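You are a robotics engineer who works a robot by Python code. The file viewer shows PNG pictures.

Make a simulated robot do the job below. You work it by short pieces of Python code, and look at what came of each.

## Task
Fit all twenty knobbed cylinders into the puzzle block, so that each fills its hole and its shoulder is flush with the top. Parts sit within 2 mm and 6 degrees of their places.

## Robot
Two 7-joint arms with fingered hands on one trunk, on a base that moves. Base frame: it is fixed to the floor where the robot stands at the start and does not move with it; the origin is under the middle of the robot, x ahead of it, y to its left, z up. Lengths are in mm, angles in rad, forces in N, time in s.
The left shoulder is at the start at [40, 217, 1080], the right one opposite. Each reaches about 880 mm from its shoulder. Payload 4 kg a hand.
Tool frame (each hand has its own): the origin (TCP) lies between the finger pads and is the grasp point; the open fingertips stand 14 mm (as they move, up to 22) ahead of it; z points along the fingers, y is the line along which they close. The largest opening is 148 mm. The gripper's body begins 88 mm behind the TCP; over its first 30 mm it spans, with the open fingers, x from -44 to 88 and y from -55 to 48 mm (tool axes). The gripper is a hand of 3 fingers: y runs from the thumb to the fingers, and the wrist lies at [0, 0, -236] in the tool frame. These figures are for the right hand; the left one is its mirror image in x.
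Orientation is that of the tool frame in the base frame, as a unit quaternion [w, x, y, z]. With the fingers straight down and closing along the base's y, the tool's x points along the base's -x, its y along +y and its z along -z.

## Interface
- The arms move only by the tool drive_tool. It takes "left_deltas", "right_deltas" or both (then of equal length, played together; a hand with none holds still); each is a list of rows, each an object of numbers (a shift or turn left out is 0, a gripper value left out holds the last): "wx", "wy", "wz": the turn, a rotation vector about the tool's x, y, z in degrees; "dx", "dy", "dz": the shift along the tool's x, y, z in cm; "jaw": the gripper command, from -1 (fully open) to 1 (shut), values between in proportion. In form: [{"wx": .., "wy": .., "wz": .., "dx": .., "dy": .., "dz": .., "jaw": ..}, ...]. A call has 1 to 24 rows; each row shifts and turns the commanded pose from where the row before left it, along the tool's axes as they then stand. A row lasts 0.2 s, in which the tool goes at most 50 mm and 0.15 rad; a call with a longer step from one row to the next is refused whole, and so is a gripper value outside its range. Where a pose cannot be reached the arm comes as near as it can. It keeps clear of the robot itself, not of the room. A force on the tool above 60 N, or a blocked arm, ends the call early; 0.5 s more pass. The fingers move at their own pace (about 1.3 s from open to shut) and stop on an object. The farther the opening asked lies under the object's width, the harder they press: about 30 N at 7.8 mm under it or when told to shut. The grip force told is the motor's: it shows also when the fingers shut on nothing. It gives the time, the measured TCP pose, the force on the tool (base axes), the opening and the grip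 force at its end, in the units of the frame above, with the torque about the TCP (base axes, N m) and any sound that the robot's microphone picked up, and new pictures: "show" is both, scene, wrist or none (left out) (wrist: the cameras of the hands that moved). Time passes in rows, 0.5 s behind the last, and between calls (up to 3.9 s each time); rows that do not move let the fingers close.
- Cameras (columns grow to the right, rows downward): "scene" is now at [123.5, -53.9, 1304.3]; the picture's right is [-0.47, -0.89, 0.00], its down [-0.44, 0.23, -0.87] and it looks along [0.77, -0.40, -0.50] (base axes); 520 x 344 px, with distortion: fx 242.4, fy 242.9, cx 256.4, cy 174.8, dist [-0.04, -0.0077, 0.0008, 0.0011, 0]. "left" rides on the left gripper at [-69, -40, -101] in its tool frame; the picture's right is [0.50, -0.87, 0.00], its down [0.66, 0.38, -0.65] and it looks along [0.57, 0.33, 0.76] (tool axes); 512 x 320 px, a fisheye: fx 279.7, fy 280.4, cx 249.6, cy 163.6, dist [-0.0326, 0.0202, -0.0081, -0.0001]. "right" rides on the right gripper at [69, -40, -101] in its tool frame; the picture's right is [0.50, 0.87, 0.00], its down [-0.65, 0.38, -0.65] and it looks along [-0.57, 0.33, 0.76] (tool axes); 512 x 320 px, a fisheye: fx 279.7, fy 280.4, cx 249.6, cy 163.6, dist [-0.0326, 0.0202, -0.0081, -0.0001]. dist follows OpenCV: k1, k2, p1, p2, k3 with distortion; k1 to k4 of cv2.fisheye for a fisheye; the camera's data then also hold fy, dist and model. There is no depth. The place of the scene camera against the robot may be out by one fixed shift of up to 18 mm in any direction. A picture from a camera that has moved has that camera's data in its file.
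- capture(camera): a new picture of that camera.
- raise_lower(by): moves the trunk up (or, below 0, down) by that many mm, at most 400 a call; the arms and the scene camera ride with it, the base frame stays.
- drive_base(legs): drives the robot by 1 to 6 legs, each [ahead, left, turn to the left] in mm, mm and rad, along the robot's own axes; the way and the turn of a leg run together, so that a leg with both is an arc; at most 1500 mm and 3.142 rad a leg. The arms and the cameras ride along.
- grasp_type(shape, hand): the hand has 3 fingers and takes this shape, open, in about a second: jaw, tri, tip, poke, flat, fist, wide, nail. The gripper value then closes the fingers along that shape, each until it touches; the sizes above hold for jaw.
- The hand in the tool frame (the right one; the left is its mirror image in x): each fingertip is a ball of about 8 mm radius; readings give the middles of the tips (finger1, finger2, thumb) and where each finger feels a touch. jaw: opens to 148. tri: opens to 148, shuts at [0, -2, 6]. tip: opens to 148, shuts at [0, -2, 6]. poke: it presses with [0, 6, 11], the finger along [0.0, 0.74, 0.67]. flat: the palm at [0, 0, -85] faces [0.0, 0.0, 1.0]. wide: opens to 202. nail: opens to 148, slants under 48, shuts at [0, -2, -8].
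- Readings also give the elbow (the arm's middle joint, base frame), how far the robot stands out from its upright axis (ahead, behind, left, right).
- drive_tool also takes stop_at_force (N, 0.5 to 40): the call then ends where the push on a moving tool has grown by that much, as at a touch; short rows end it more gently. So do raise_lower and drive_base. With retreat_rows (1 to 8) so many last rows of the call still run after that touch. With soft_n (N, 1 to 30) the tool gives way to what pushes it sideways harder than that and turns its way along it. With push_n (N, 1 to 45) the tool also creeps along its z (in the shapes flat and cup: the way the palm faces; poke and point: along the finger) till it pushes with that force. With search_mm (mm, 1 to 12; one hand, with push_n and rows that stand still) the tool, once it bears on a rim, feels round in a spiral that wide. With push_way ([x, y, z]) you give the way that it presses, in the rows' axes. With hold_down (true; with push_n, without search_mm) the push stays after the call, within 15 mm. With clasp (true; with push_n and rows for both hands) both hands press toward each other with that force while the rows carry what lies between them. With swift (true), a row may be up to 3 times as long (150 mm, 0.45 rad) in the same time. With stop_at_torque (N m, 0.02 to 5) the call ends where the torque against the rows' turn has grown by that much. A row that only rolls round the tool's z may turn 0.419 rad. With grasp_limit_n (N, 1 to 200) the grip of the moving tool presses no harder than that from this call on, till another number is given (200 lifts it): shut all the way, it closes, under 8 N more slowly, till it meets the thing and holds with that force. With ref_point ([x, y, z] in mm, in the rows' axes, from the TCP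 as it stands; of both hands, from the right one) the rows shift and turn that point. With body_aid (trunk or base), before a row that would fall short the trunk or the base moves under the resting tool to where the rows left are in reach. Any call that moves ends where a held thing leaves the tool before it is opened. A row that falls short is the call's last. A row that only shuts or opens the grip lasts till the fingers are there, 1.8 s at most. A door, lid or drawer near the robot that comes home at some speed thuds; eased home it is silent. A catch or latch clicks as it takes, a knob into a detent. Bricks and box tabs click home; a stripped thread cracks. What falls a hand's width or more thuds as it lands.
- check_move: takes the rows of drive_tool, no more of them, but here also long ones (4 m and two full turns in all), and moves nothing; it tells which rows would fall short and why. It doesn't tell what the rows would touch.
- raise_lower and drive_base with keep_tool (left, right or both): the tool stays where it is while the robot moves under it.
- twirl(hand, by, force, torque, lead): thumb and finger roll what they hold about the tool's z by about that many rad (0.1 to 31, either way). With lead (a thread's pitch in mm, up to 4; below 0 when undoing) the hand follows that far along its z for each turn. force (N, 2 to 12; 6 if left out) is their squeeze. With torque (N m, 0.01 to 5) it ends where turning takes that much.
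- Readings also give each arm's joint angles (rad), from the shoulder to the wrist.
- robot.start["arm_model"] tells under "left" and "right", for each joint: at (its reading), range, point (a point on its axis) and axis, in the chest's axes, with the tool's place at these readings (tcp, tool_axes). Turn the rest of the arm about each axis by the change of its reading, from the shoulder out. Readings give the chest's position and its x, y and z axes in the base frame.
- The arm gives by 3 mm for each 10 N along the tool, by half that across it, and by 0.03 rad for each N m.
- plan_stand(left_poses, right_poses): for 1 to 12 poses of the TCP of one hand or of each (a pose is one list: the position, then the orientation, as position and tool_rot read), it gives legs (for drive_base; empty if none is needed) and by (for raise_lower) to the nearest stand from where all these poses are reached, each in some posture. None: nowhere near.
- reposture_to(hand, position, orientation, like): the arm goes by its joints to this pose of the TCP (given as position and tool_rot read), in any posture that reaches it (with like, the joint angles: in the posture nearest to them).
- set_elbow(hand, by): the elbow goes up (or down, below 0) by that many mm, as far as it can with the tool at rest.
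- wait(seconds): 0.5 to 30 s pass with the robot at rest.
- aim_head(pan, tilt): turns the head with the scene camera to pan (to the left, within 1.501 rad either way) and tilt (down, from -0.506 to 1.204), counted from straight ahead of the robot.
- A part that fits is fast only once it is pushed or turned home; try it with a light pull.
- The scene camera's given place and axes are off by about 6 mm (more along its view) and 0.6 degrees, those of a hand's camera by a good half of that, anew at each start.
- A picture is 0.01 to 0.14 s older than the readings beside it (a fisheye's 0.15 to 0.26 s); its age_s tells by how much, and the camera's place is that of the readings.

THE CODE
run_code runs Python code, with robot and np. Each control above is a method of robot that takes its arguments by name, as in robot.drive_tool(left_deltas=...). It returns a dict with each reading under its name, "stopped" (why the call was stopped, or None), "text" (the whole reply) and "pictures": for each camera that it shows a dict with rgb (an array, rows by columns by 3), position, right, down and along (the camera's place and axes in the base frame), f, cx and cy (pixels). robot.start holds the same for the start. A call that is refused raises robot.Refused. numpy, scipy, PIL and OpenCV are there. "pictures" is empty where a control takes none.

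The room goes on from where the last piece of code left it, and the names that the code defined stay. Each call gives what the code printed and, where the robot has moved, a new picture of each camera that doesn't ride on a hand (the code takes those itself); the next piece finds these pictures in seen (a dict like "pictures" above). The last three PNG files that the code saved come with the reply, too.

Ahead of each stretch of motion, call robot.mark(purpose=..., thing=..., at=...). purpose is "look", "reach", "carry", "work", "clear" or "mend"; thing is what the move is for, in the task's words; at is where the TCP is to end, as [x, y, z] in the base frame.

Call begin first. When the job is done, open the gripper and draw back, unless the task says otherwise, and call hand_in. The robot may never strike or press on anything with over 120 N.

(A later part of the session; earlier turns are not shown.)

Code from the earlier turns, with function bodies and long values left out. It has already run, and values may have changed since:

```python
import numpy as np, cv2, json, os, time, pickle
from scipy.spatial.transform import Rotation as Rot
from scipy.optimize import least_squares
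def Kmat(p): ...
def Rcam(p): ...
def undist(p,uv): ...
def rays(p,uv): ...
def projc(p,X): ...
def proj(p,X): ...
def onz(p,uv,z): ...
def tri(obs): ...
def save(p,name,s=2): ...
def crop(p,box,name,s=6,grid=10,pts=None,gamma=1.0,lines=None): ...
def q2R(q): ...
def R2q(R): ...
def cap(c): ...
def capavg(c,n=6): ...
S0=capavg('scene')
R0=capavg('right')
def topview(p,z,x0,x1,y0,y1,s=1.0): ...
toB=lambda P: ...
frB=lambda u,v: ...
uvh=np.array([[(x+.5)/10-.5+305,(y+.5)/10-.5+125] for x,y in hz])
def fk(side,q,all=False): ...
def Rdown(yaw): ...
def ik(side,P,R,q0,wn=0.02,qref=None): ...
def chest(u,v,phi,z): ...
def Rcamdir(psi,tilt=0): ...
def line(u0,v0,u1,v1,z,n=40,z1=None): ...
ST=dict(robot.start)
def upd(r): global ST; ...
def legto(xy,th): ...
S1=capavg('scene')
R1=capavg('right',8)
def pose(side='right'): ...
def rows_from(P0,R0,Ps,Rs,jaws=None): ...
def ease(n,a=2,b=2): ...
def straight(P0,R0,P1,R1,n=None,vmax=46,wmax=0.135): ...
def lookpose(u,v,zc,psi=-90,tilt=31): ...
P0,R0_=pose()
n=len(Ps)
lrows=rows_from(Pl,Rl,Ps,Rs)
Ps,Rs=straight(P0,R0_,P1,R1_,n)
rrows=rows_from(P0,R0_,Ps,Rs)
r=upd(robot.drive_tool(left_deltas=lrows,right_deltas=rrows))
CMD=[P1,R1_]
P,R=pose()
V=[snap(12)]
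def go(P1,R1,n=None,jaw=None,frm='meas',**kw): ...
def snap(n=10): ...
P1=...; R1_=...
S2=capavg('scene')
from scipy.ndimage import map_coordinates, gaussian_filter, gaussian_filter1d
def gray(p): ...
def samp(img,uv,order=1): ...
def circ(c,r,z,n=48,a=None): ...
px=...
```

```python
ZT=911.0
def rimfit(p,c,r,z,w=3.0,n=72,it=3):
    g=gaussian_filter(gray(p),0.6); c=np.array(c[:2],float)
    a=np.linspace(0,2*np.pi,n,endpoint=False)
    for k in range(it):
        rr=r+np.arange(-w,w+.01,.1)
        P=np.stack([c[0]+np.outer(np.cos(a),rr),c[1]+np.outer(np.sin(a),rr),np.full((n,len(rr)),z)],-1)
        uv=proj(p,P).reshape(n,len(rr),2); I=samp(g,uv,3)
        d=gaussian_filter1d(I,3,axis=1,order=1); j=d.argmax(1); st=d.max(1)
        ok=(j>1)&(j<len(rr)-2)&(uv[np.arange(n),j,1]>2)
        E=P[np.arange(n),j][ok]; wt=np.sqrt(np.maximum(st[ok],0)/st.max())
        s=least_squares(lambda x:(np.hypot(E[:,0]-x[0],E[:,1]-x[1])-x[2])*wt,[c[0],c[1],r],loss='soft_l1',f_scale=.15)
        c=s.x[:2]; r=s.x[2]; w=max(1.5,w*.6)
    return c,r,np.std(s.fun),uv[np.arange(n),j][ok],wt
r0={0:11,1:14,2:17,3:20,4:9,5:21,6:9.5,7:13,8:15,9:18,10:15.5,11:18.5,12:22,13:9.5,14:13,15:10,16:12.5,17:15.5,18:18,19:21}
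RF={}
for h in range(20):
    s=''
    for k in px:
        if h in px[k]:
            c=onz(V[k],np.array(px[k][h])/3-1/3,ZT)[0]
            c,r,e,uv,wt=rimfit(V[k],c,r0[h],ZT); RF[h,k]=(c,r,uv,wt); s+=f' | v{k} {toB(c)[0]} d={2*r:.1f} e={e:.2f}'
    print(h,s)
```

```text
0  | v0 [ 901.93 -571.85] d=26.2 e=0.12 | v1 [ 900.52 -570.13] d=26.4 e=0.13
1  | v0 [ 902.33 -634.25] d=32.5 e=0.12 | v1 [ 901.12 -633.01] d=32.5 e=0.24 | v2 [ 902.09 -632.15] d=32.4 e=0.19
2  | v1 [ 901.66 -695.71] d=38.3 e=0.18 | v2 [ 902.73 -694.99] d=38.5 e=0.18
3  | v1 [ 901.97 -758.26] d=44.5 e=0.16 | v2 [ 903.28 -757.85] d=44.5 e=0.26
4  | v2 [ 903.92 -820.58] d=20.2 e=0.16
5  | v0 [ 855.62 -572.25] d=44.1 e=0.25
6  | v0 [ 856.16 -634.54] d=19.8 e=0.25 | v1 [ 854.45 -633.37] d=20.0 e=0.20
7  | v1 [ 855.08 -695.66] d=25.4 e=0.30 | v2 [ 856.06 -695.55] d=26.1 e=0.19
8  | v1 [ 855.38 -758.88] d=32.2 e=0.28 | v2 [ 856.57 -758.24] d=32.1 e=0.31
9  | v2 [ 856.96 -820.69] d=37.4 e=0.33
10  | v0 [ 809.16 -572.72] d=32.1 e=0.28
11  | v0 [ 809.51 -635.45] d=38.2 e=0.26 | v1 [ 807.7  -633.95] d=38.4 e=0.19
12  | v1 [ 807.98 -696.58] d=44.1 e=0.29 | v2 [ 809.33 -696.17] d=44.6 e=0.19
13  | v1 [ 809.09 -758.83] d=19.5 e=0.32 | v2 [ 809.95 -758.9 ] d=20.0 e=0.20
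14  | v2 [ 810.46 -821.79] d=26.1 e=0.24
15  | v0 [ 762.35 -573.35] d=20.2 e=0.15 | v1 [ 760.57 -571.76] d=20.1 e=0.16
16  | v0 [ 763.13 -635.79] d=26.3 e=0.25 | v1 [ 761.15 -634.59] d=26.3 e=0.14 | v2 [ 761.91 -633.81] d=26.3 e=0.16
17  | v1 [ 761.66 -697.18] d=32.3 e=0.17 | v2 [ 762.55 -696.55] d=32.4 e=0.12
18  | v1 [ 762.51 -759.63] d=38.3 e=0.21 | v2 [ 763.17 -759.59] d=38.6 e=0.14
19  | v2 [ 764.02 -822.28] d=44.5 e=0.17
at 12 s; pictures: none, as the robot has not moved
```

```python
HD=np.array([26,32,38,44,20, 44,20,26,32,38, 32,38,44,20,26, 20,26,32,38,44])
def depthscore(h,k,dep,dr):
    p=V[k]; c,r,_,_=RF[h,k]; r=HD[h]/2*1.009
    if 'lg' not in p: p['lg']=np.log(gaussian_filter(gray(p),0.7)+8)
    B=circ(c,r-dr,ZT-dep,72)
    t=(ZT-p['position'][2])/(B[:,2]-p['position'][2]); T=p['position']+(B-p['position'])*t[:,None]
    vis=np.hypot(T[:,0]-c[0],T[:,1]-c[1])<r-2.2
    if vis.sum()<5: return 0,0
    Bi=circ(c,r-dr-.8,ZT-dep,72); Bo=circ(c,r-dr+.8,ZT-dep,72)
    d=samp(p['lg'],proj(p,Bo[vis]),3)-samp(p['lg'],proj(p,Bi[vis]),3)
    return d.sum(),vis.sum()
deps=np.arange(10,55,.5)
for D_ in [20,26,32,38,44]:
  for h in np.where(HD==D_)[0]:
    s=''
    for k in range(3):
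        if (h,k) in RF:
            for dr in [0,1.0]:
                sc=np.array([depthscore(h,k,d,dr) for d in deps]); m=sc[:,0]/np.sqrt(sc[:,1]+1)
                s+=f' {"| v%d"%k if dr==0 else ""} {deps[m.argmax()]:.1f}({m.max():.2f})'
    print(D_,h,s)
crop(V[1],(130,10,370,220),'a.png',6,grid=20,gamma=.55)
crop(V[2],(130,40,370,260),'b.png',6,grid=20,gamma=.55)
crop(V[0],(110,40,350,200),'c.png',6,grid=20,gamma=.55)
```

```text
20 4  | v2 33.0(1.72)  30.0(1.86)
20 6  | v0 47.0(1.57)  42.0(1.69) | v1 46.5(1.67)  42.5(1.81)
20 13  | v1 26.0(0.95)  22.5(1.06) | v2 30.0(1.43)  24.0(1.64)
20 15  | v0 38.0(1.08)  35.0(1.20) | v1 10.0(0.88)  10.0(0.68)
26 0  | v0 38.0(1.07)  35.0(1.15) | v1 10.0(1.00)  10.0(0.93)
26 7  | v1 40.0(2.05)  30.0(2.35) | v2 10.5(1.26)  10.0(1.27)
26 14  | v2 51.0(2.65)  45.0(2.90)
26 16  | v0 10.0(0.93)  10.0(0.74) | v1 10.0(1.00)  10.0(0.73) | v2 10.0(0.92)  10.0(0.74)
32 1  | v0 11.5(0.83)  10.0(0.86) | v1 26.5(1.44)  23.5(1.60) | v2 10.0(0.80)  10.0(0.71)
32 8  | v1 14.5(0.84)  11.5(0.91) | v2 42.0(2.60)  36.5(2.85)
32 10  | v0 35.5(1.65)  28.5(1.83)
32 17  | v1 45.5(1.14)  42.0(1.21) | v2 10.0(0.99)  10.0(0.93)
38 2  | v1 45.5(1.72)  42.0(1.82) | v2 42.5(1.06)  41.0(1.10)
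38 9  | v2 24.0(1.22)  20.5(1.41)
38 11  | v0 41.0(1.13)  34.5(1.30) | v1 12.5(1.30)  10.0(1.40)
38 18  | v1 11.5(0.69)  10.0(0.74) | v2 10.0(0.95)  10.0(0.96)
44 3  | v1 12.5(0.81)  10.0(0.85) | v2 26.5(1.10)  23.0(1.20)
44 5  | v0 34.0(1.29)  30.0(1.34)
44 12  | v1 51.0(1.69)  43.5(1.85) | v2 10.0(0.90)  10.0(0.93)
44 19  | v2 11.5(0.90)  10.0(0.91)
at 12 s; pictures: a.png, b.png, c.png
```

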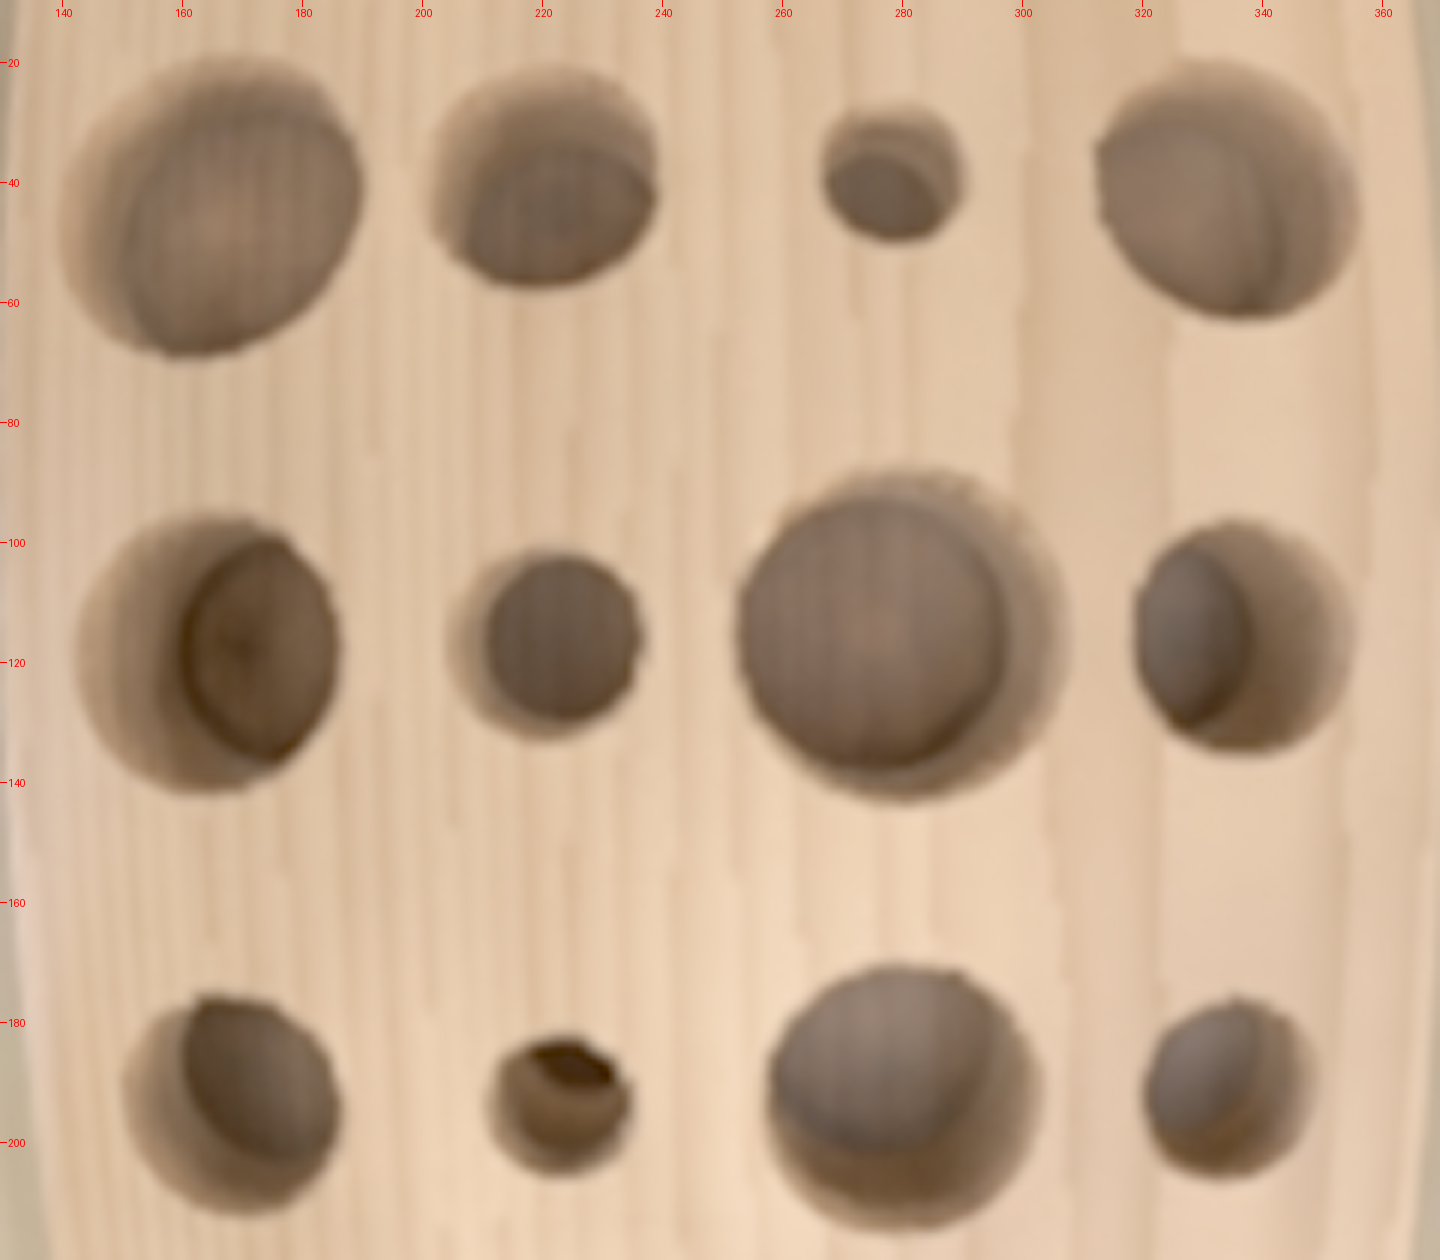

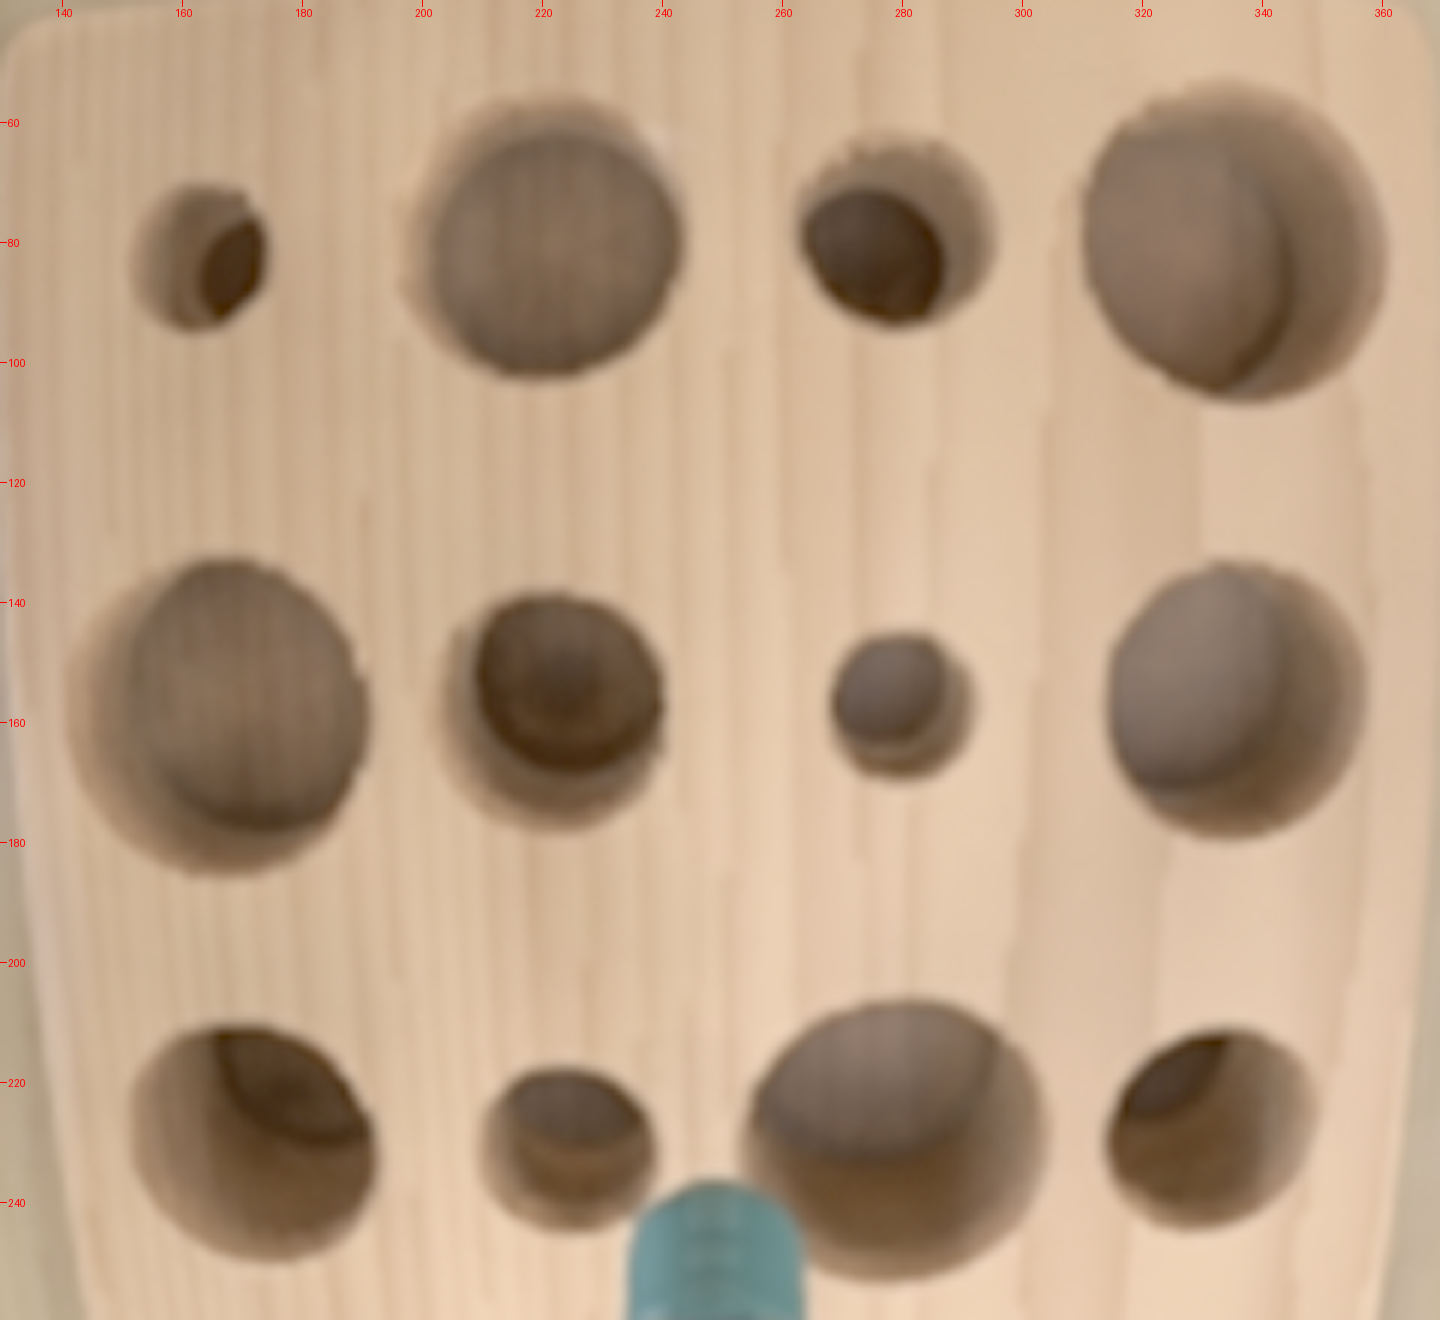

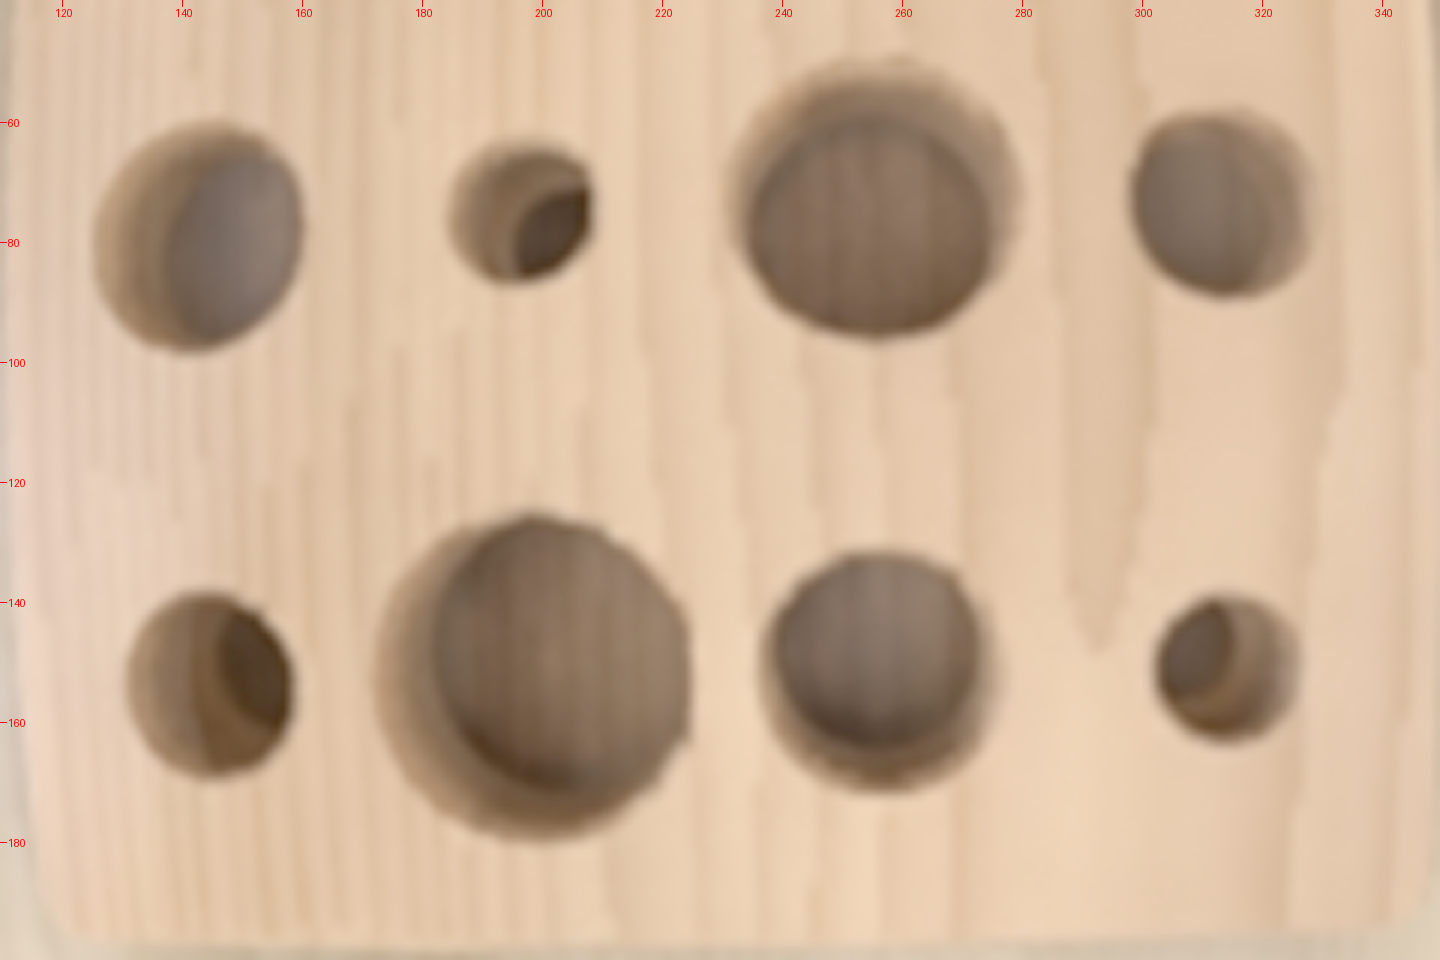

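```python
def feats(p):
    if 'ft' not in p:
        a=np.stack([gaussian_filter(p['f32'][...,i],.7) for i in range(3)],-1)+8
        p['ft']=[np.log(a.mean(-1)),np.log(a[...,0]/a[...,2])]
    return p['ft']
def dscore(h,k,dep,dr,m=3.2):
    p=V[k]; c,r,_,_=RF[h,k]; r=HD[h]/2*1.009
    B=circ(c,r-dr,ZT-dep,96)
    t=(ZT-p['position'][2])/(B[:,2]-p['position'][2]); T=p['position']+(B-p['position'])*t[:,None]
    vis=np.hypot(T[:,0]-c[0],T[:,1]-c[1])<r-m
    if vis.sum()<8: return 0,0
    ui=proj(p,circ(c,r-dr-.8,ZT-dep,96)[vis]); uo=proj(p,circ(c,r-dr+.8,ZT-dep,96)[vis])
    return [(samp(f,uo,3)-samp(f,ui,3)).mean() for f in feats(p)]
deps=np.arange(14,50,.5); from scipy.signal import find_peaks
for D_ in [20,26,32,38,44]:
  for h in np.where(HD==D_)[0]:
    s=''
    for k in range(3):
        if (h,k) in RF:
            sc=np.array([dscore(h,k,d,1.5) for d in deps]); s+=f' | v{k}'
            for j,nm in enumerate('LC'):
                pk,pr=find_peaks(sc[:,j],prominence=.01)
                if len(pk):
                    b=pk[pr['prominences'].argmax()]; s+=f' {nm}{deps[b]:.1f}({pr["prominences"].max():.2f})'
    print(D_,h,s)
```

```text
20 4  | v2 L28.0(0.38) C37.0(0.13)
20 6  | v0 L39.5(0.27) C28.0(0.06) | v1 L41.0(0.37) C26.5(0.11)
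20 13  | v1 L20.5(0.15) C29.0(0.05) | v2 L21.5(0.20) C36.5(0.03)
20 15  | v0 L32.5(0.29) C43.0(0.03) | v1
26 0  | v0 L34.0(0.23) C40.5(0.08) | v1 L34.0(0.21) C27.5(0.07)
26 7  | v1 L24.5(0.17) C44.0(0.01) | v2 L26.5(0.14) C31.0(0.11)
26 14  | v2 L42.0(0.22) C23.5(0.02)
26 16  | v0 L20.5(0.03) | v1 L20.0(0.04) C23.0(0.08) | v2 L20.5(0.10) C23.0(0.10)
32 1  | v0 L21.0(0.04) C25.0(0.07) | v1 L22.5(0.24) C30.0(0.03) | v2 L21.0(0.08) C26.0(0.09)
32 8  | v1 L30.5(0.02) C36.5(0.03) | v2 L34.0(0.38) C18.5(0.02)
32 10  | v0 L26.5(0.13)
32 17  | v1 L40.0(0.17) C31.0(0.01) | v2 L39.0(0.20) C45.0(0.06)
38 2  | v1 L40.0(0.26) | v2 L40.0(0.19) C33.5(0.04)
38 9  | v2 L17.0(0.02) C29.5(0.02)
38 11  | v0 L31.5(0.07) C19.5(0.02) | v1 L31.0(0.05) C35.0(0.05)
38 18  | v1 | v2 L26.0(0.04) C35.5(0.03)
44 3  | v1 | v2 L21.5(0.09) C31.0(0.02)
44 5  | v0 L28.0(0.11) C37.5(0.03)
44 12  | v1 L40.5(0.12) C20.0(0.03) | v2 L35.5(0.01) C40.5(0.08)
44 19  | v2 L33.0(0.08) C24.5(0.01)
at 12 s; pictures: none, as the robot has not moved
```

```python
HC=np.zeros(20,int)
for D_,hs in {20:[13,4,15,6],26:[16,7,0,14],32:[1,10,8,17],38:[9,18,11,2],44:[3,5,19,12]}.items():
    for j,h in enumerate(hs): HC[h]=j
kS1=[(140,428),(360,197),(392,308),(503,202),(647,157),(535,414),(614,535),(762,298),(746,216),(856,232),(978,243),(1122,309),(1399,330),(1377,502),None,(928,578),(1087,588),(1093,719),(1378,699),(1367,888)]
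kR1=[(793,694),(621,708),(681,680),(576,678),(492,648),(690,618),(753,580),(551,581),(495,602),(479,569),(446,529),(430,456),(331,338),(463,308),(531,265),(678,470),(651,423),(714,394),(630,297),(745,278)]
kS0=[(156,530),(206,301),(339,347),(360,257),(465,196),(537,367),(691,372),(657,231),(591,199),(698,165),None,(933,139),(1117,86),(1171,174),(1271,179),(935,314),(1046,264),(1101,331),(1253,237),(1318,316)]
KN=[]
for i in range(20):
    obs=[(R1,(np.array(kR1[i])+.5)/3-.5)]
    if kS1[i]: obs.append((S1,(np.array(kS1[i])+.5)/7-.5+[190,180]))
    if kS0[i]: obs.append((S0,(np.array(kS0[i])+.5)/8-.5+[115,130]))
    X,e=tri(obs); KN.append(X); print(i,X,toB(X)[0],np.ravel(e))
KN=np.array(KN)
for a,b in [((123,216),(196.5,253.5)),((139,165.5),(253.5,197))]: print(tri([(S0,a),(S1,b)]))
print(tri([(R1,(268.5,228.5)),(S1,(196.5,253.5))]), tri([(R1,(264.5,58.5)),(S0,(292.5,190.3))]))
```

```text
0 [772.4   -8.87 918.72] [760.98 132.6 ] [-0.85  2.07  0.31  1.61  0.48  0.5 ]
1 [932.96 -41.15 925.87] [924.74 130.24] [-0.35  1.05 -0.    0.34  0.46  0.46]
2 [856.22 -83.94 933.22] [857.12  74.13] [-0.21  0.33  0.05  0.59 -0.13 -0.21]
3 [ 950.42 -104.49  926.74] [953.5   71.17] [ 0.23 -0.65 -0.13 -0.21 -0.18 -0.33]
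4 [1011.09 -159.37  921.44] [1023.19   28.31] [ 0.44 -1.46 -0.21 -0.15 -0.52 -0.84]
5 [ 825.22 -153.38  922.5 ] [839.35   0.2 ] [-0.18 -0.15 -0.23  0.61 -0.18 -0.54]
6 [ 758.99 -199.98  940.02] [782.77 -57.74] [-0.48  0.67 -0.08  0.81  0.14 -0.13]
7 [ 918.31 -228.54  925.54] [944.63 -56.66] [ 0.07 -0.6  -0.28  0.18 -0.17 -0.51]
8 [ 980.32 -212.5   920.06] [1002.65  -29.55] [ 0.28 -1.02 -0.2   0.03 -0.37 -0.65]
9 [ 966.58 -262.44  932.27] [998.28 -81.16] [ 0.13 -0.8  -0.31  0.17 -0.22 -0.6 ]
10 [ 965.55 -314.67  941.36] [1006.82 -132.7 ] [ 0.26 -0.43 -0.09 -0.41]
11 [ 949.58 -375.33  929.93] [1002.22 -195.26] [ 0.22 -1.14 -0.45  0.26 -0.29 -0.73]
12 [ 970.92 -487.4   929.47] [1043.7  -301.53] [ 0.61 -1.74 -0.5  -0.03 -0.39 -0.72]
13 [ 877.34 -469.57  918.61] [ 948.45 -301.13] [ 0.15 -0.57 -0.22  0.19 -0.18 -0.37]
14 [ 815.64 -488.58  935.44] [ 891.26 -331.1 ] [ 0.1  -0.12 -0.05 -0.07]
15 [ 783.89 -308.22  926.34] [ 827.05 -159.59] [-0.42  0.43  0.02  0.89 -0.06 -0.3 ]
16 [ 784.82 -359.6   937.36] [ 837.36 -209.93] [-0.44  0.2  -0.19  0.91 -0.04 -0.44]
17 [ 741.02 -363.24  925.88] [ 794.98 -221.53] [-0.45  0.1  -0.29  0.95 -0.03 -0.5 ]
18 [ 766.65 -450.47  936.5 ] [ 836.13 -302.6 ] [-0.37  0.19 -0.29  0.52  0.13 -0.27]
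19 [ 698.92 -440.81  932.18] [ 767.78 -305.49] [-0.63  0.72  0.14  0.89  0.14 -0.15]
(array([761.83,  33.41, 872.04]), [array([ 0.02, -0.06]), array([-0.05,  0.04])])
(array([1086.23,  -34.48,  865.27]), [array([-0.01, -0.08]), array([-0.02,  0.06])])
(array([763.39,  34.35, 872.54]), [array([ 0.24, -0.42]), array([-0.1 , -0.57])]) (array([ 657.8 , -471.26,  863.65]), [array([-0.45,  0.78]), array([0.51, 0.18])])
at 12 s; pictures: none, as the robot has not moved
```

```python
def corr(p,m):
    """camera with mount correction m=(shift in camera axes, rotvec in camera axes)"""
    q={k:v for k,v in p.items()}
    R=Rcam(p).T; U,_,Vt=np.linalg.svd(R); R=U@Vt
    q['position']=np.array(p['position'])+R@m[:3]; R=R@Rot.from_rotvec(m[3:6]).as_matrix()
    q['right'],q['down'],q['along']=R.T; return q
views={'S0':(S0,0),'S1':(S1,0),'R0':(R0,1),'R1':(R1,1),'V0':(V[0],1),'V1':(V[1],1),'V2':(V[2],1)}
print(type(R0),type(R1))
```

```text
<class 'dict'> <class 'dict'>
at 12 s; pictures: none, as the robot has not moved
```

```python
obs=[] # (point id, view, uv, sigma)
for i in range(20):
    obs.append((('k',i),'R1',(np.array(kR1[i])+.5)/3-.5,.5))
    if kS1[i]: obs.append((('k',i),'S1',(np.array(kS1[i])+.5)/7-.5+[190,180],.4))
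    if kS0[i]: obs.append((('k',i),'S0',(np.array(kS0[i])+.5)/8-.5+[115,130],.4))
for nm,vs in {'FL':{'S0':(123,216),'S1':(196.5,253.5),'R1':(268.5,229.5),'R0':(288.5,283)},'BL':{'S0':(139,165.5),'S1':(253.5,197),'R1':(165,229.5)},'FR':{'S0':(292.3,190),'R1':(264.3,58.7),'R0':(149.3,222.3)},'BR':{'S0':(263.5,150),'R1':(108.5,77.5)}}.items():
    for v,uv in vs.items(): obs.append((('m',nm),v,np.array(uv,float),.7))
for (h,k),(c,r,_,_) in RF.items(): obs.append((('h',h),'V%d'%k,proj(V[k],np.r_[c,ZT])[0],.15))
for h,uv in zip([0,1,2,3,4,5,6,7,8,10,11,12,13,15,16,17],uvh):
    if h not in(4,13): obs.append((('h',h),'S0',uv,.4))
ids=sorted({o[0] for o in obs},key=str); idx={k:i for i,k in enumerate(ids)}
X0=[]
for k in ids:
    oo=[(views[o[1]][0],o[2]) for o in obs if o[0]==k]
    X0.append(onz(*oo[0],ZT)[0] if k[0]=='h' else tri(oo)[0])
X0=np.array(X0); vn=list(views); ish=np.array([k[0]=='h' for k in ids]); ism=np.array([k[0]=='m' for k in ids])
byv={v:(np.array([idx[o[0]] for o in obs if o[1]==v]),np.array([o[2] for o in obs if o[1]==v]),np.array([o[3] for o in obs if o[1]==v])) for v in vn}
def res(x):
    M=x[:12].reshape(2,6); E=x[12:12+6*len(vn)].reshape(-1,6); X=x[12+6*len(vn):].reshape(-1,3); out=[]
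    for j,v in enumerate(vn):
        p=corr(views[v][0],M[views[v][1]]+E[j]); ii,uv,sg=byv[v]
        out.append(((proj(p,X[ii])-uv)/sg[:,None]).ravel())
    out+= [M[0,:3]/10,M[0,3:]/.007,M[1,:3]/2.5,M[1,3:]/.004,(E[:,:3]/.6).ravel(),(E[:,3:]/.002).ravel(),(X[ish,2]-X[ish,2].mean())/.1,(X[ism,2]-X[ism,2].mean())/.2]
    return np.concatenate(out)
s=least_squares(res,np.r_[np.zeros(12+6*len(vn)),X0.ravel()],loss='soft_l1',f_scale=2,x_scale='jac',max_nfev=30)
M=s.x[:12].reshape(2,6); E=s.x[12:12+6*len(vn)].reshape(-1,6); XB=s.x[12+6*len(vn):].reshape(-1,3)
print(np.std(s.fun)); print(M[:,:3],np.degrees(M[:,3:])); print(E[:,:3],np.degrees(E[:,3:]))
cov=np.linalg.inv(s.jac.T@s.jac); sd=np.sqrt(np.diag(cov)); print(sd[:12]*[1,1,1,57,57,57,1,1,1,57,57,57])
for k in ids: print(k,XB[idx[k]],toB(XB[idx[k]])[0])
VC={v:corr(views[v][0],M[views[v][1]]+E[j]) for j,v in enumerate(vn)}
```

```text
0.6184313644495409
[[ 3.85  9.   -5.57]
 [-1.    0.4   0.17]] [[ 0.76 -0.14 -0.26]
 [ 0.1   0.11  0.29]]
[[ 0.24 -0.16  0.05]
 [-0.22  0.2  -0.07]
 [ 0.22  0.1   0.  ]
 [-0.3  -0.07  0.01]
 [ 0.26  0.16 -0.51]
 [-0.93 -0.22  0.03]
 [ 0.55  0.04  0.46]] [[ 0.07  0.08  0.01]
 [-0.02 -0.09 -0.03]
 [-0.06  0.13 -0.04]
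 [-0.02 -0.09  0.11]
 [ 0.01 -0.01  0.04]
 [ 0.08  0.01 -0.03]
 [ 0.01  0.   -0.  ]]
[3.04 3.46 2.5  0.21 0.21 0.16 2.14 2.1  2.01 0.12 0.13 0.16]
('h', 0) [ 781.59 -727.73  912.86] [ 901.54 -572.45]
('h', 1) [ 770.5  -788.73  912.84] [ 901.81 -634.45]
('h', 10) [ 691.05 -711.27  912.85] [ 809.52 -572.82]
('h', 11) [ 679.67 -772.45  912.88] [ 809.53 -635.05]
('h', 12) [ 668.49 -833.37  912.85] [ 809.68 -697.  ]
('h', 13) [ 657.74 -894.34  912.82] [ 810.27 -758.9 ]
('h', 14) [ 646.5  -955.66  912.85] [ 810.44 -821.25]
('h', 15) [ 645.29 -703.13  912.85] [ 763.05 -573.2 ]
('h', 16) [ 634.26 -764.24  912.86] [ 763.38 -635.29]
('h', 17) [ 623.14 -825.23  912.88] [ 763.61 -697.29]
('h', 18) [ 612.15 -886.41  912.84] [ 763.99 -759.44]
('h', 19) [ 601.23 -947.54  912.85] [ 764.44 -821.55]
('h', 2) [ 759.56 -849.77  912.86] [ 902.21 -696.45]
('h', 3) [ 748.41 -910.77  912.86] [ 902.42 -758.46]
('h', 4) [ 737.49 -971.78  912.85] [ 902.84 -820.44]
('h', 5) [ 736.44 -719.5   912.85] [ 855.65 -572.62]
('h', 6) [ 725.3  -780.41  912.84] [ 855.84 -634.53]
('h', 7) [ 714.28 -841.3   912.81] [ 856.15 -696.41]
('h', 8) [ 702.99 -902.62  912.89] [ 856.27 -758.76]
('h', 9) [ 691.89 -963.2   912.85] [ 856.44 -820.35]
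('k', 0) [773.7   -8.64 918.15] [762.23 133.06]
('k', 1) [935.33 -41.01 925.53] [927.04 130.82]
('k', 10) [ 966.09 -316.93  941.44] [1007.77 -134.82]
('k', 11) [ 948.28 -377.92  933.57] [1001.42 -198.04]
('k', 12) [ 968.16 -489.35  934.88] [1041.35 -303.95]
('k', 13) [ 875.24 -471.82  922.8 ] [ 946.79 -303.72]
('k', 14) [ 813.6  -491.43  940.62] [ 889.78 -334.28]
('k', 15) [ 783.36 -310.92  927.87] [ 827.03 -162.34]
('k', 16) [ 783.81 -362.4   939.67] [ 836.89 -212.88]
('k', 17) [ 739.95 -366.09  928.26] [ 794.44 -224.53]
('k', 18) [ 764.87 -453.06  939.71] [ 834.86 -305.47]
('k', 19) [ 697.46 -443.22  934.76] [ 766.78 -308.13]
('k', 2) [857.95 -84.87 932.17] [859.    73.53]
('k', 3) [ 952.54 -105.54  926.34] [955.77  70.53]
('k', 4) [1012.96 -160.91  922.11] [1025.31   27.15]
('k', 5) [ 826.14 -155.28  922.2 ] [840.61  -1.5 ]
('k', 6) [ 759.26 -202.29  939.85] [783.46 -59.96]
('k', 7) [ 918.85 -230.82  926.71] [945.57 -58.8 ]
('k', 8) [ 981.32 -214.5   921.35] [1004.    -31.34]
('k', 9) [ 966.88 -264.8   934.14] [999.   -83.43]
('m', 'BL') [1088.86  -34.84  868.81] [1076.85  164.97]
('m', 'BR') [ 977.07 -541.68  868.83] [1059.68 -353.77]
('m', 'FL') [764.81  33.66 868.82] [745.74 173.03]
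('m', 'FR') [ 656.9  -474.55  868.82] [ 732.64 -346.35]
at 12 s; pictures: none, as the robot has not moved
```

```python
ZM=868.8; ZT=912.85
KN=np.array([XB[idx['k',i]] for i in range(20)]); HP=np.array([XB[idx['h',h]] for h in range(20)])
CC=np.clip(np.round((KN[:,2]-921.3)/6.2),0,3).astype(int); print(CC)
def basis(a):
    a=a/np.linalg.norm(a); e1=np.cross([0,1,0],a); e1/=np.linalg.norm(e1); return e1,np.cross(a,e1),a
def contour(cam,B,a,r,h,n=24,ns=8,top=True):
    """3D silhouette points of a cylinder (bottom centre B, axis a) and points just outside; part: 0 bottom arc,1 sides,2 top far arc,3 top near arc"""
    a=a/np.linalg.norm(a); d=cam-B; d=d-a*(d@a); L=np.linalg.norm(d); e1=d/L; e2=np.cross(a,e1)
    t=np.arccos(min(r/L,1)); P=[];N=[];K=[]
    rad=lambda x:np.outer(np.cos(x),e1)+np.outer(np.sin(x),e2)
    x=np.linspace(-t,t,n+2)[1:-1]; P.append(B+r*rad(x)); N.append(rad(x)); K+=[0]*n
    for sg in(-1,1):
        z=np.linspace(0,h,ns+2)[1:-1]; nn=rad(np.full(ns,sg*t)); P.append(B+r*nn+np.outer(z,a)); N.append(nn); K+=[1]*ns
    if top:
        x=np.linspace(t,2*np.pi-t,n+2)[1:-1]; P.append(B+h*a+r*rad(x)); N.append(rad(x)); K+=[2]*n
        x=np.linspace(-t,t,n+2)[1:-1]; P.append(B+h*a+r*rad(x)); N.append(-rad(x)); K+=[3]*n
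    return np.vstack(P),np.vstack(N),np.array(K)
def imgnormals(p,P,N,K,a):
    uv=proj(p,P); T=np.where((K==1)[:,None],a[None],np.cross(a,N)); tv=proj(p,P+T*.1)-uv
    nv=np.c_[tv[:,1],-tv[:,0]]; nv/=np.linalg.norm(nv,axis=1,keepdims=True)
    sg=np.sign(((proj(p,P+N*.1)-uv)*nv).sum(1)); return uv,nv*sg[:,None]
def edges(img,uv,nv,w):
    s=np.arange(-w,w+.01,.1); I=samp(img,uv[:,None]+nv[:,None]*s[None,:,None],3)
    d=gaussian_filter1d(I,3,axis=1,order=1)*10; j=d.argmax(1)
    return s[j],np.where((j>0)&(j<len(s)-1),d.max(1),0)
Zup=np.array([0,0,1.])
def fitfar(p,c,r,h):
    img=gaussian_filter(p['f32'][...,2],.4); x=np.r_[c[:2],r]
    for w in(2.5,1.5,1):
        P,N,K=contour(p['position'],np.r_[x[:2],ZM],Zup,x[2],h); uv,nv=imgnormals(p,P,N,K,Zup)
        o,st=edges(img,uv,nv,w); wt=np.sqrt(np.clip(st/st.max(),0,1))*(K<2); E=uv+nv*o[:,None]
        f=lambda y:((proj(p,contour(p['position'],np.r_[y[:2],ZM],Zup,y[2],h)[0])-E)*nv).sum(1)*wt
        x=least_squares(f,x,loss='cauchy',f_scale=.3).x
    return x
CD=np.zeros(20,int)
for c,l in enumerate([[8,0,5,13,4],[15,1,17,7,3],[9,19,12,11,2],[14,16,6,10,18]]):
    for j,i in enumerate(l): CD[i]=20+6*j
VC['S2']=corr(S2,M[0])
for i in np.lexsort((CD,CC)):
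    xs=[fitfar(VC[v],KN[i],CD[i]/2-2,22+6*CC[i]) for v in('S0','S2','R1')]
    print(i,'class',CC[i],'guess',CD[i],'d',[round(2*x[2],1) for x in xs],[np.round(x[:2]-KN[i,:2],1).tolist() for x in xs])
PAIR={i:int(np.where((HD==CD[i])&(HC==CC[i]))[0][0]) for i in range(20)}; print(PAIR)
sh=np.array(ST['chest position'])+np.array(ST['chest axes']).T@np.array([36,-215,0]); print(sh,toB(sh))
for i in range(20): print(i,PAIR[i],round(np.linalg.norm((KN[i]-sh)[:2])),round(np.linalg.norm((HP[PAIR[i]]-sh)[:2])))
```

```text
[0 1 2 1 0 0 3 1 0 2 3 2 2 0 3 1 3 1 3 2]
8 class 0 guess 20 d [np.float64(17.5), np.float64(12.0), np.float64(15.1)] [[5.9, -1.7], [0.7, 1.1], [3.2, 4.1]]
0 class 0 guess 26 d [np.float64(22.8), np.float64(22.3), np.float64(21.2)] [[3.5, 1.3], [1.9, 0.6], [3.8, 8.6]]
5 class 0 guess 32 d [np.float64(28.7), np.float64(29.2), np.float64(29.1)] [[1.7, -0.1], [1.4, -0.6], [3.0, 6.4]]
13 class 0 guess 38 d [np.float64(35.2), np.float64(35.7), np.float64(35.3)] [[5.2, -3.4], [2.5, -2.2], [1.1, 1.9]]
4 class 0 guess 44 d [np.float64(41.0), np.float64(42.3), np.float64(44.3)] [[1.7, -0.0], [1.7, 0.4], [4.2, 4.2]]
15 class 1 guess 20 d [np.float64(16.7), np.float64(17.8), np.float64(15.6)] [[5.1, -1.6], [2.4, -1.3], [1.5, 2.8]]
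1 class 1 guess 26 d [np.float64(22.2), np.float64(21.9), np.float64(21.5)] [[3.1, 0.4], [2.5, 0.2], [5.2, 7.3]]
17 class 1 guess 32 d [np.float64(28.1), np.float64(29.3), np.float64(27.9)] [[3.7, -2.5], [1.5, -2.0], [0.1, 2.4]]
7 class 1 guess 38 d [np.float64(35.6), np.float64(35.4), np.float64(34.2)] [[3.9, -1.4], [0.9, -1.0], [1.7, 3.6]]
3 class 1 guess 44 d [np.float64(45.3), np.float64(41.1), np.float64(40.1)] [[4.2, 1.5], [0.2, -1.1], [2.5, 4.9]]
9 class 2 guess 20 d [np.float64(16.3), np.float64(17.7), np.float64(15.7)] [[5.0, -1.7], [3.2, -1.0], [2.6, 2.9]]
19 class 2 guess 26 d [np.float64(24.0), np.float64(23.4), np.float64(22.2)] [[4.7, -3.0], [1.6, -2.2], [-0.2, 1.7]]
12 class 2 guess 32 d [np.float64(27.5), np.float64(29.0), np.float64(28.1)] [[3.9, -2.4], [2.2, -2.3], [0.3, 0.6]]
code20:10: RuntimeWarning: invalid value encountered in arccos
  t=np.arccos(min(r/L,1)); P=[];N=[];K=[]
11 class 2 guess 38 d [np.float64(35.2), np.float64(35.3), np.float64(34.5)] [[1.1, -1.5], [0.0, -1.5], [-0.5, 2.4]]
2 class 2 guess 44 d [np.float64(40.3), np.float64(40.5), np.float64(39.3)] [[-0.1, 0.3], [0.2, -0.3], [1.5, 5.2]]
14 class 3 guess 20 d [np.float64(24.5), np.float64(17.5), np.float64(16.5)] [[-23.0, 12.9], [3.9, -3.8], [0.3, 1.1]]
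16 class 3 guess 26 d [np.float64(21.6), np.float64(16.7), np.float64(22.3)] [[3.7, -1.7], [1.1, 0.9], [1.1, 2.4]]
6 class 3 guess 32 d [np.float64(28.9), np.float64(29.3), np.float64(28.2)] [[3.8, -0.3], [1.7, -0.8], [2.1, 4.9]]
10 class 3 guess 38 d [np.float64(34.7), np.float64(35.3), np.float64(33.8)] [[2.7, -0.8], [1.7, -0.6], [1.7, 2.7]]
18 class 3 guess 44 d [np.float64(39.0), np.float64(41.6), np.float64(40.8)] [[2.9, -1.7], [1.7, -2.0], [-0.0, 1.9]]
{0: 16, 1: 7, 2: 19, 3: 5, 4: 3, 5: 1, 6: 17, 7: 18, 8: 13, 9: 15, 10: 2, 11: 11, 12: 8, 13: 9, 14: 6, 15: 4, 16: 14, 17: 10, 18: 12, 19: 0}
[ 402.12 -447.92 1182.8 ] [[ 477.28 -366.79]]
0 16 575 392
1 7 671 502
2 19 583 538
3 5 648 431
4 3 675 578
5 1 515 502
6 17 433 437
7 18 560 486
8 13 624 514
9 15 594 353
10 2 579 538
11 11 551 427
12 8 568 545
13 9 474 591
14 6 414 464
15 4 405 622
16 14 391 563
17 10 348 391
18 12 363 469
19 0 295 471
at 12 s; pictures: none, as the robot has not moved
```

```python
RV=Rcamdir(-90)
jw=lambda w:1-w/74.0
i=18
P1=KN[i]+[0,0,40]
robot.mark(purpose='reach',thing='knobbed cylinder (widest, tallest)',at=[float(a) for a in KN[i]])
r=go(P1,RV,jaw=jw(44),frm='cmd'); print(r['text'])
H={}; H[i]=snap(10)
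crop(H[i],(0,0,512,320),'a.png',3,grid=20)
```

```text
t 16.1 stop None err [-1.47 -2.04  2.09] [-0.06 -0.15 -0.07] F [-0.1, 0.6, -0.5] w 42.9
t: 16.1
left_position: [309.6, 163.0, 1120.7]
left_tool_rot: [-0.001, -0.381, 0.925, 0.0]
left_ft_force: [0.0, 0.2, 0.1]
left_torque: [-0.02, 0.0, 0.0]
left_width: 148.1
left_gripper_force: 0.1
left_shape: jaw
left_fingertips: [[-70.5, 40.9, 6.8], [70.9, 41.2, 5.6], [-0.9, -81.9, 6.8]]
left_joint angles: [2.192, 0.965, -1.799, 2.0, -1.847, 2.086, -1.26]
left_elbow: [33.6, 195.4, 1314.2]
right_position: [763.4, -455.1, 981.8]
right_tool_rot: [0.001, -0.418, 0.909, -0.001]
right_ft_force: [-0.1, 0.6, -0.5]
right_torque: [-0.04, -0.03, 0.02]
right_width: 42.9
right_gripper_force: 0.1
right_shape: jaw
right_fingertips: [[25.5, 13.9, 6.0], [-25.1, 15.5, 6.7], [0.0, -29.6, 6.1]]
right_joint angles: [1.527, -0.052, 1.405, 2.183, 0.775, 2.147, -1.384]
right_elbow: [671.4, -197.7, 1173.4]
right joints allow a turn about the tool's z of: [4.887, -4.189]
trunk travel left (down, up): [-355.0, 151.0]
robot x, y, heading: [225.5, -319.0, 0.781]
stands out: [499.0, 276.0, 572.0, 546.0]
chest position: [225.0, -318.0, 1182.3]
chest axes: [[0.7097, 0.7045, -0.004], [-0.7045, 0.7097, -0.0003], [0.0026, 0.0031, 1.0]]
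head pan, tilt: [-0.483, 0.515]
at 16 s; pictures: scene, a.png
```

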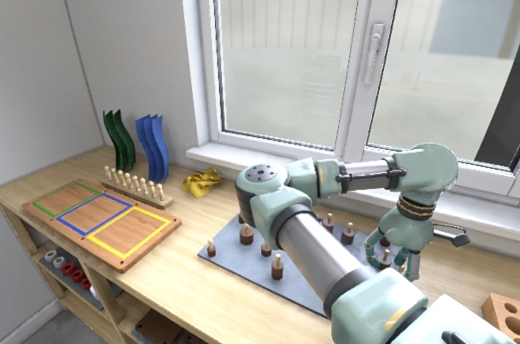

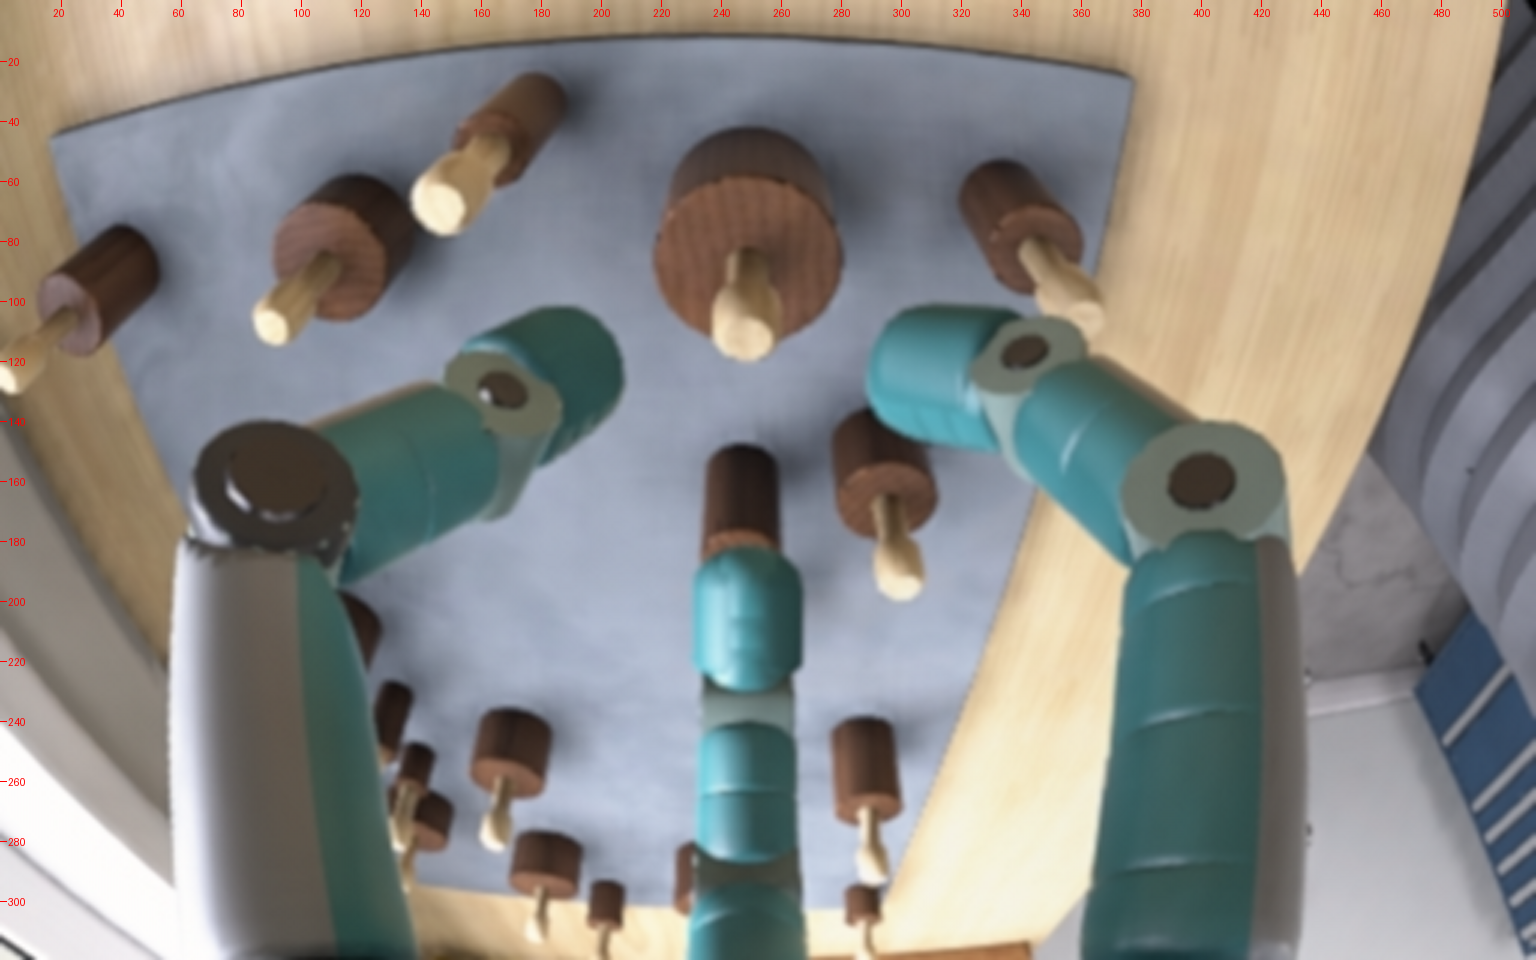

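```python
H[i]=snap(24)
crop(H[i],(205,35,380,210),'a.png',8,grid=10,gamma=1.3)
crop(H[i],(0,15,200,140),'b.png',8,grid=10,gamma=1.3)
crop(H[i],(110,220,320,320),'c.png',7,grid=10,gamma=1.3)
```

```text
at 16 s; pictures: a.png, b.png, c.png
```

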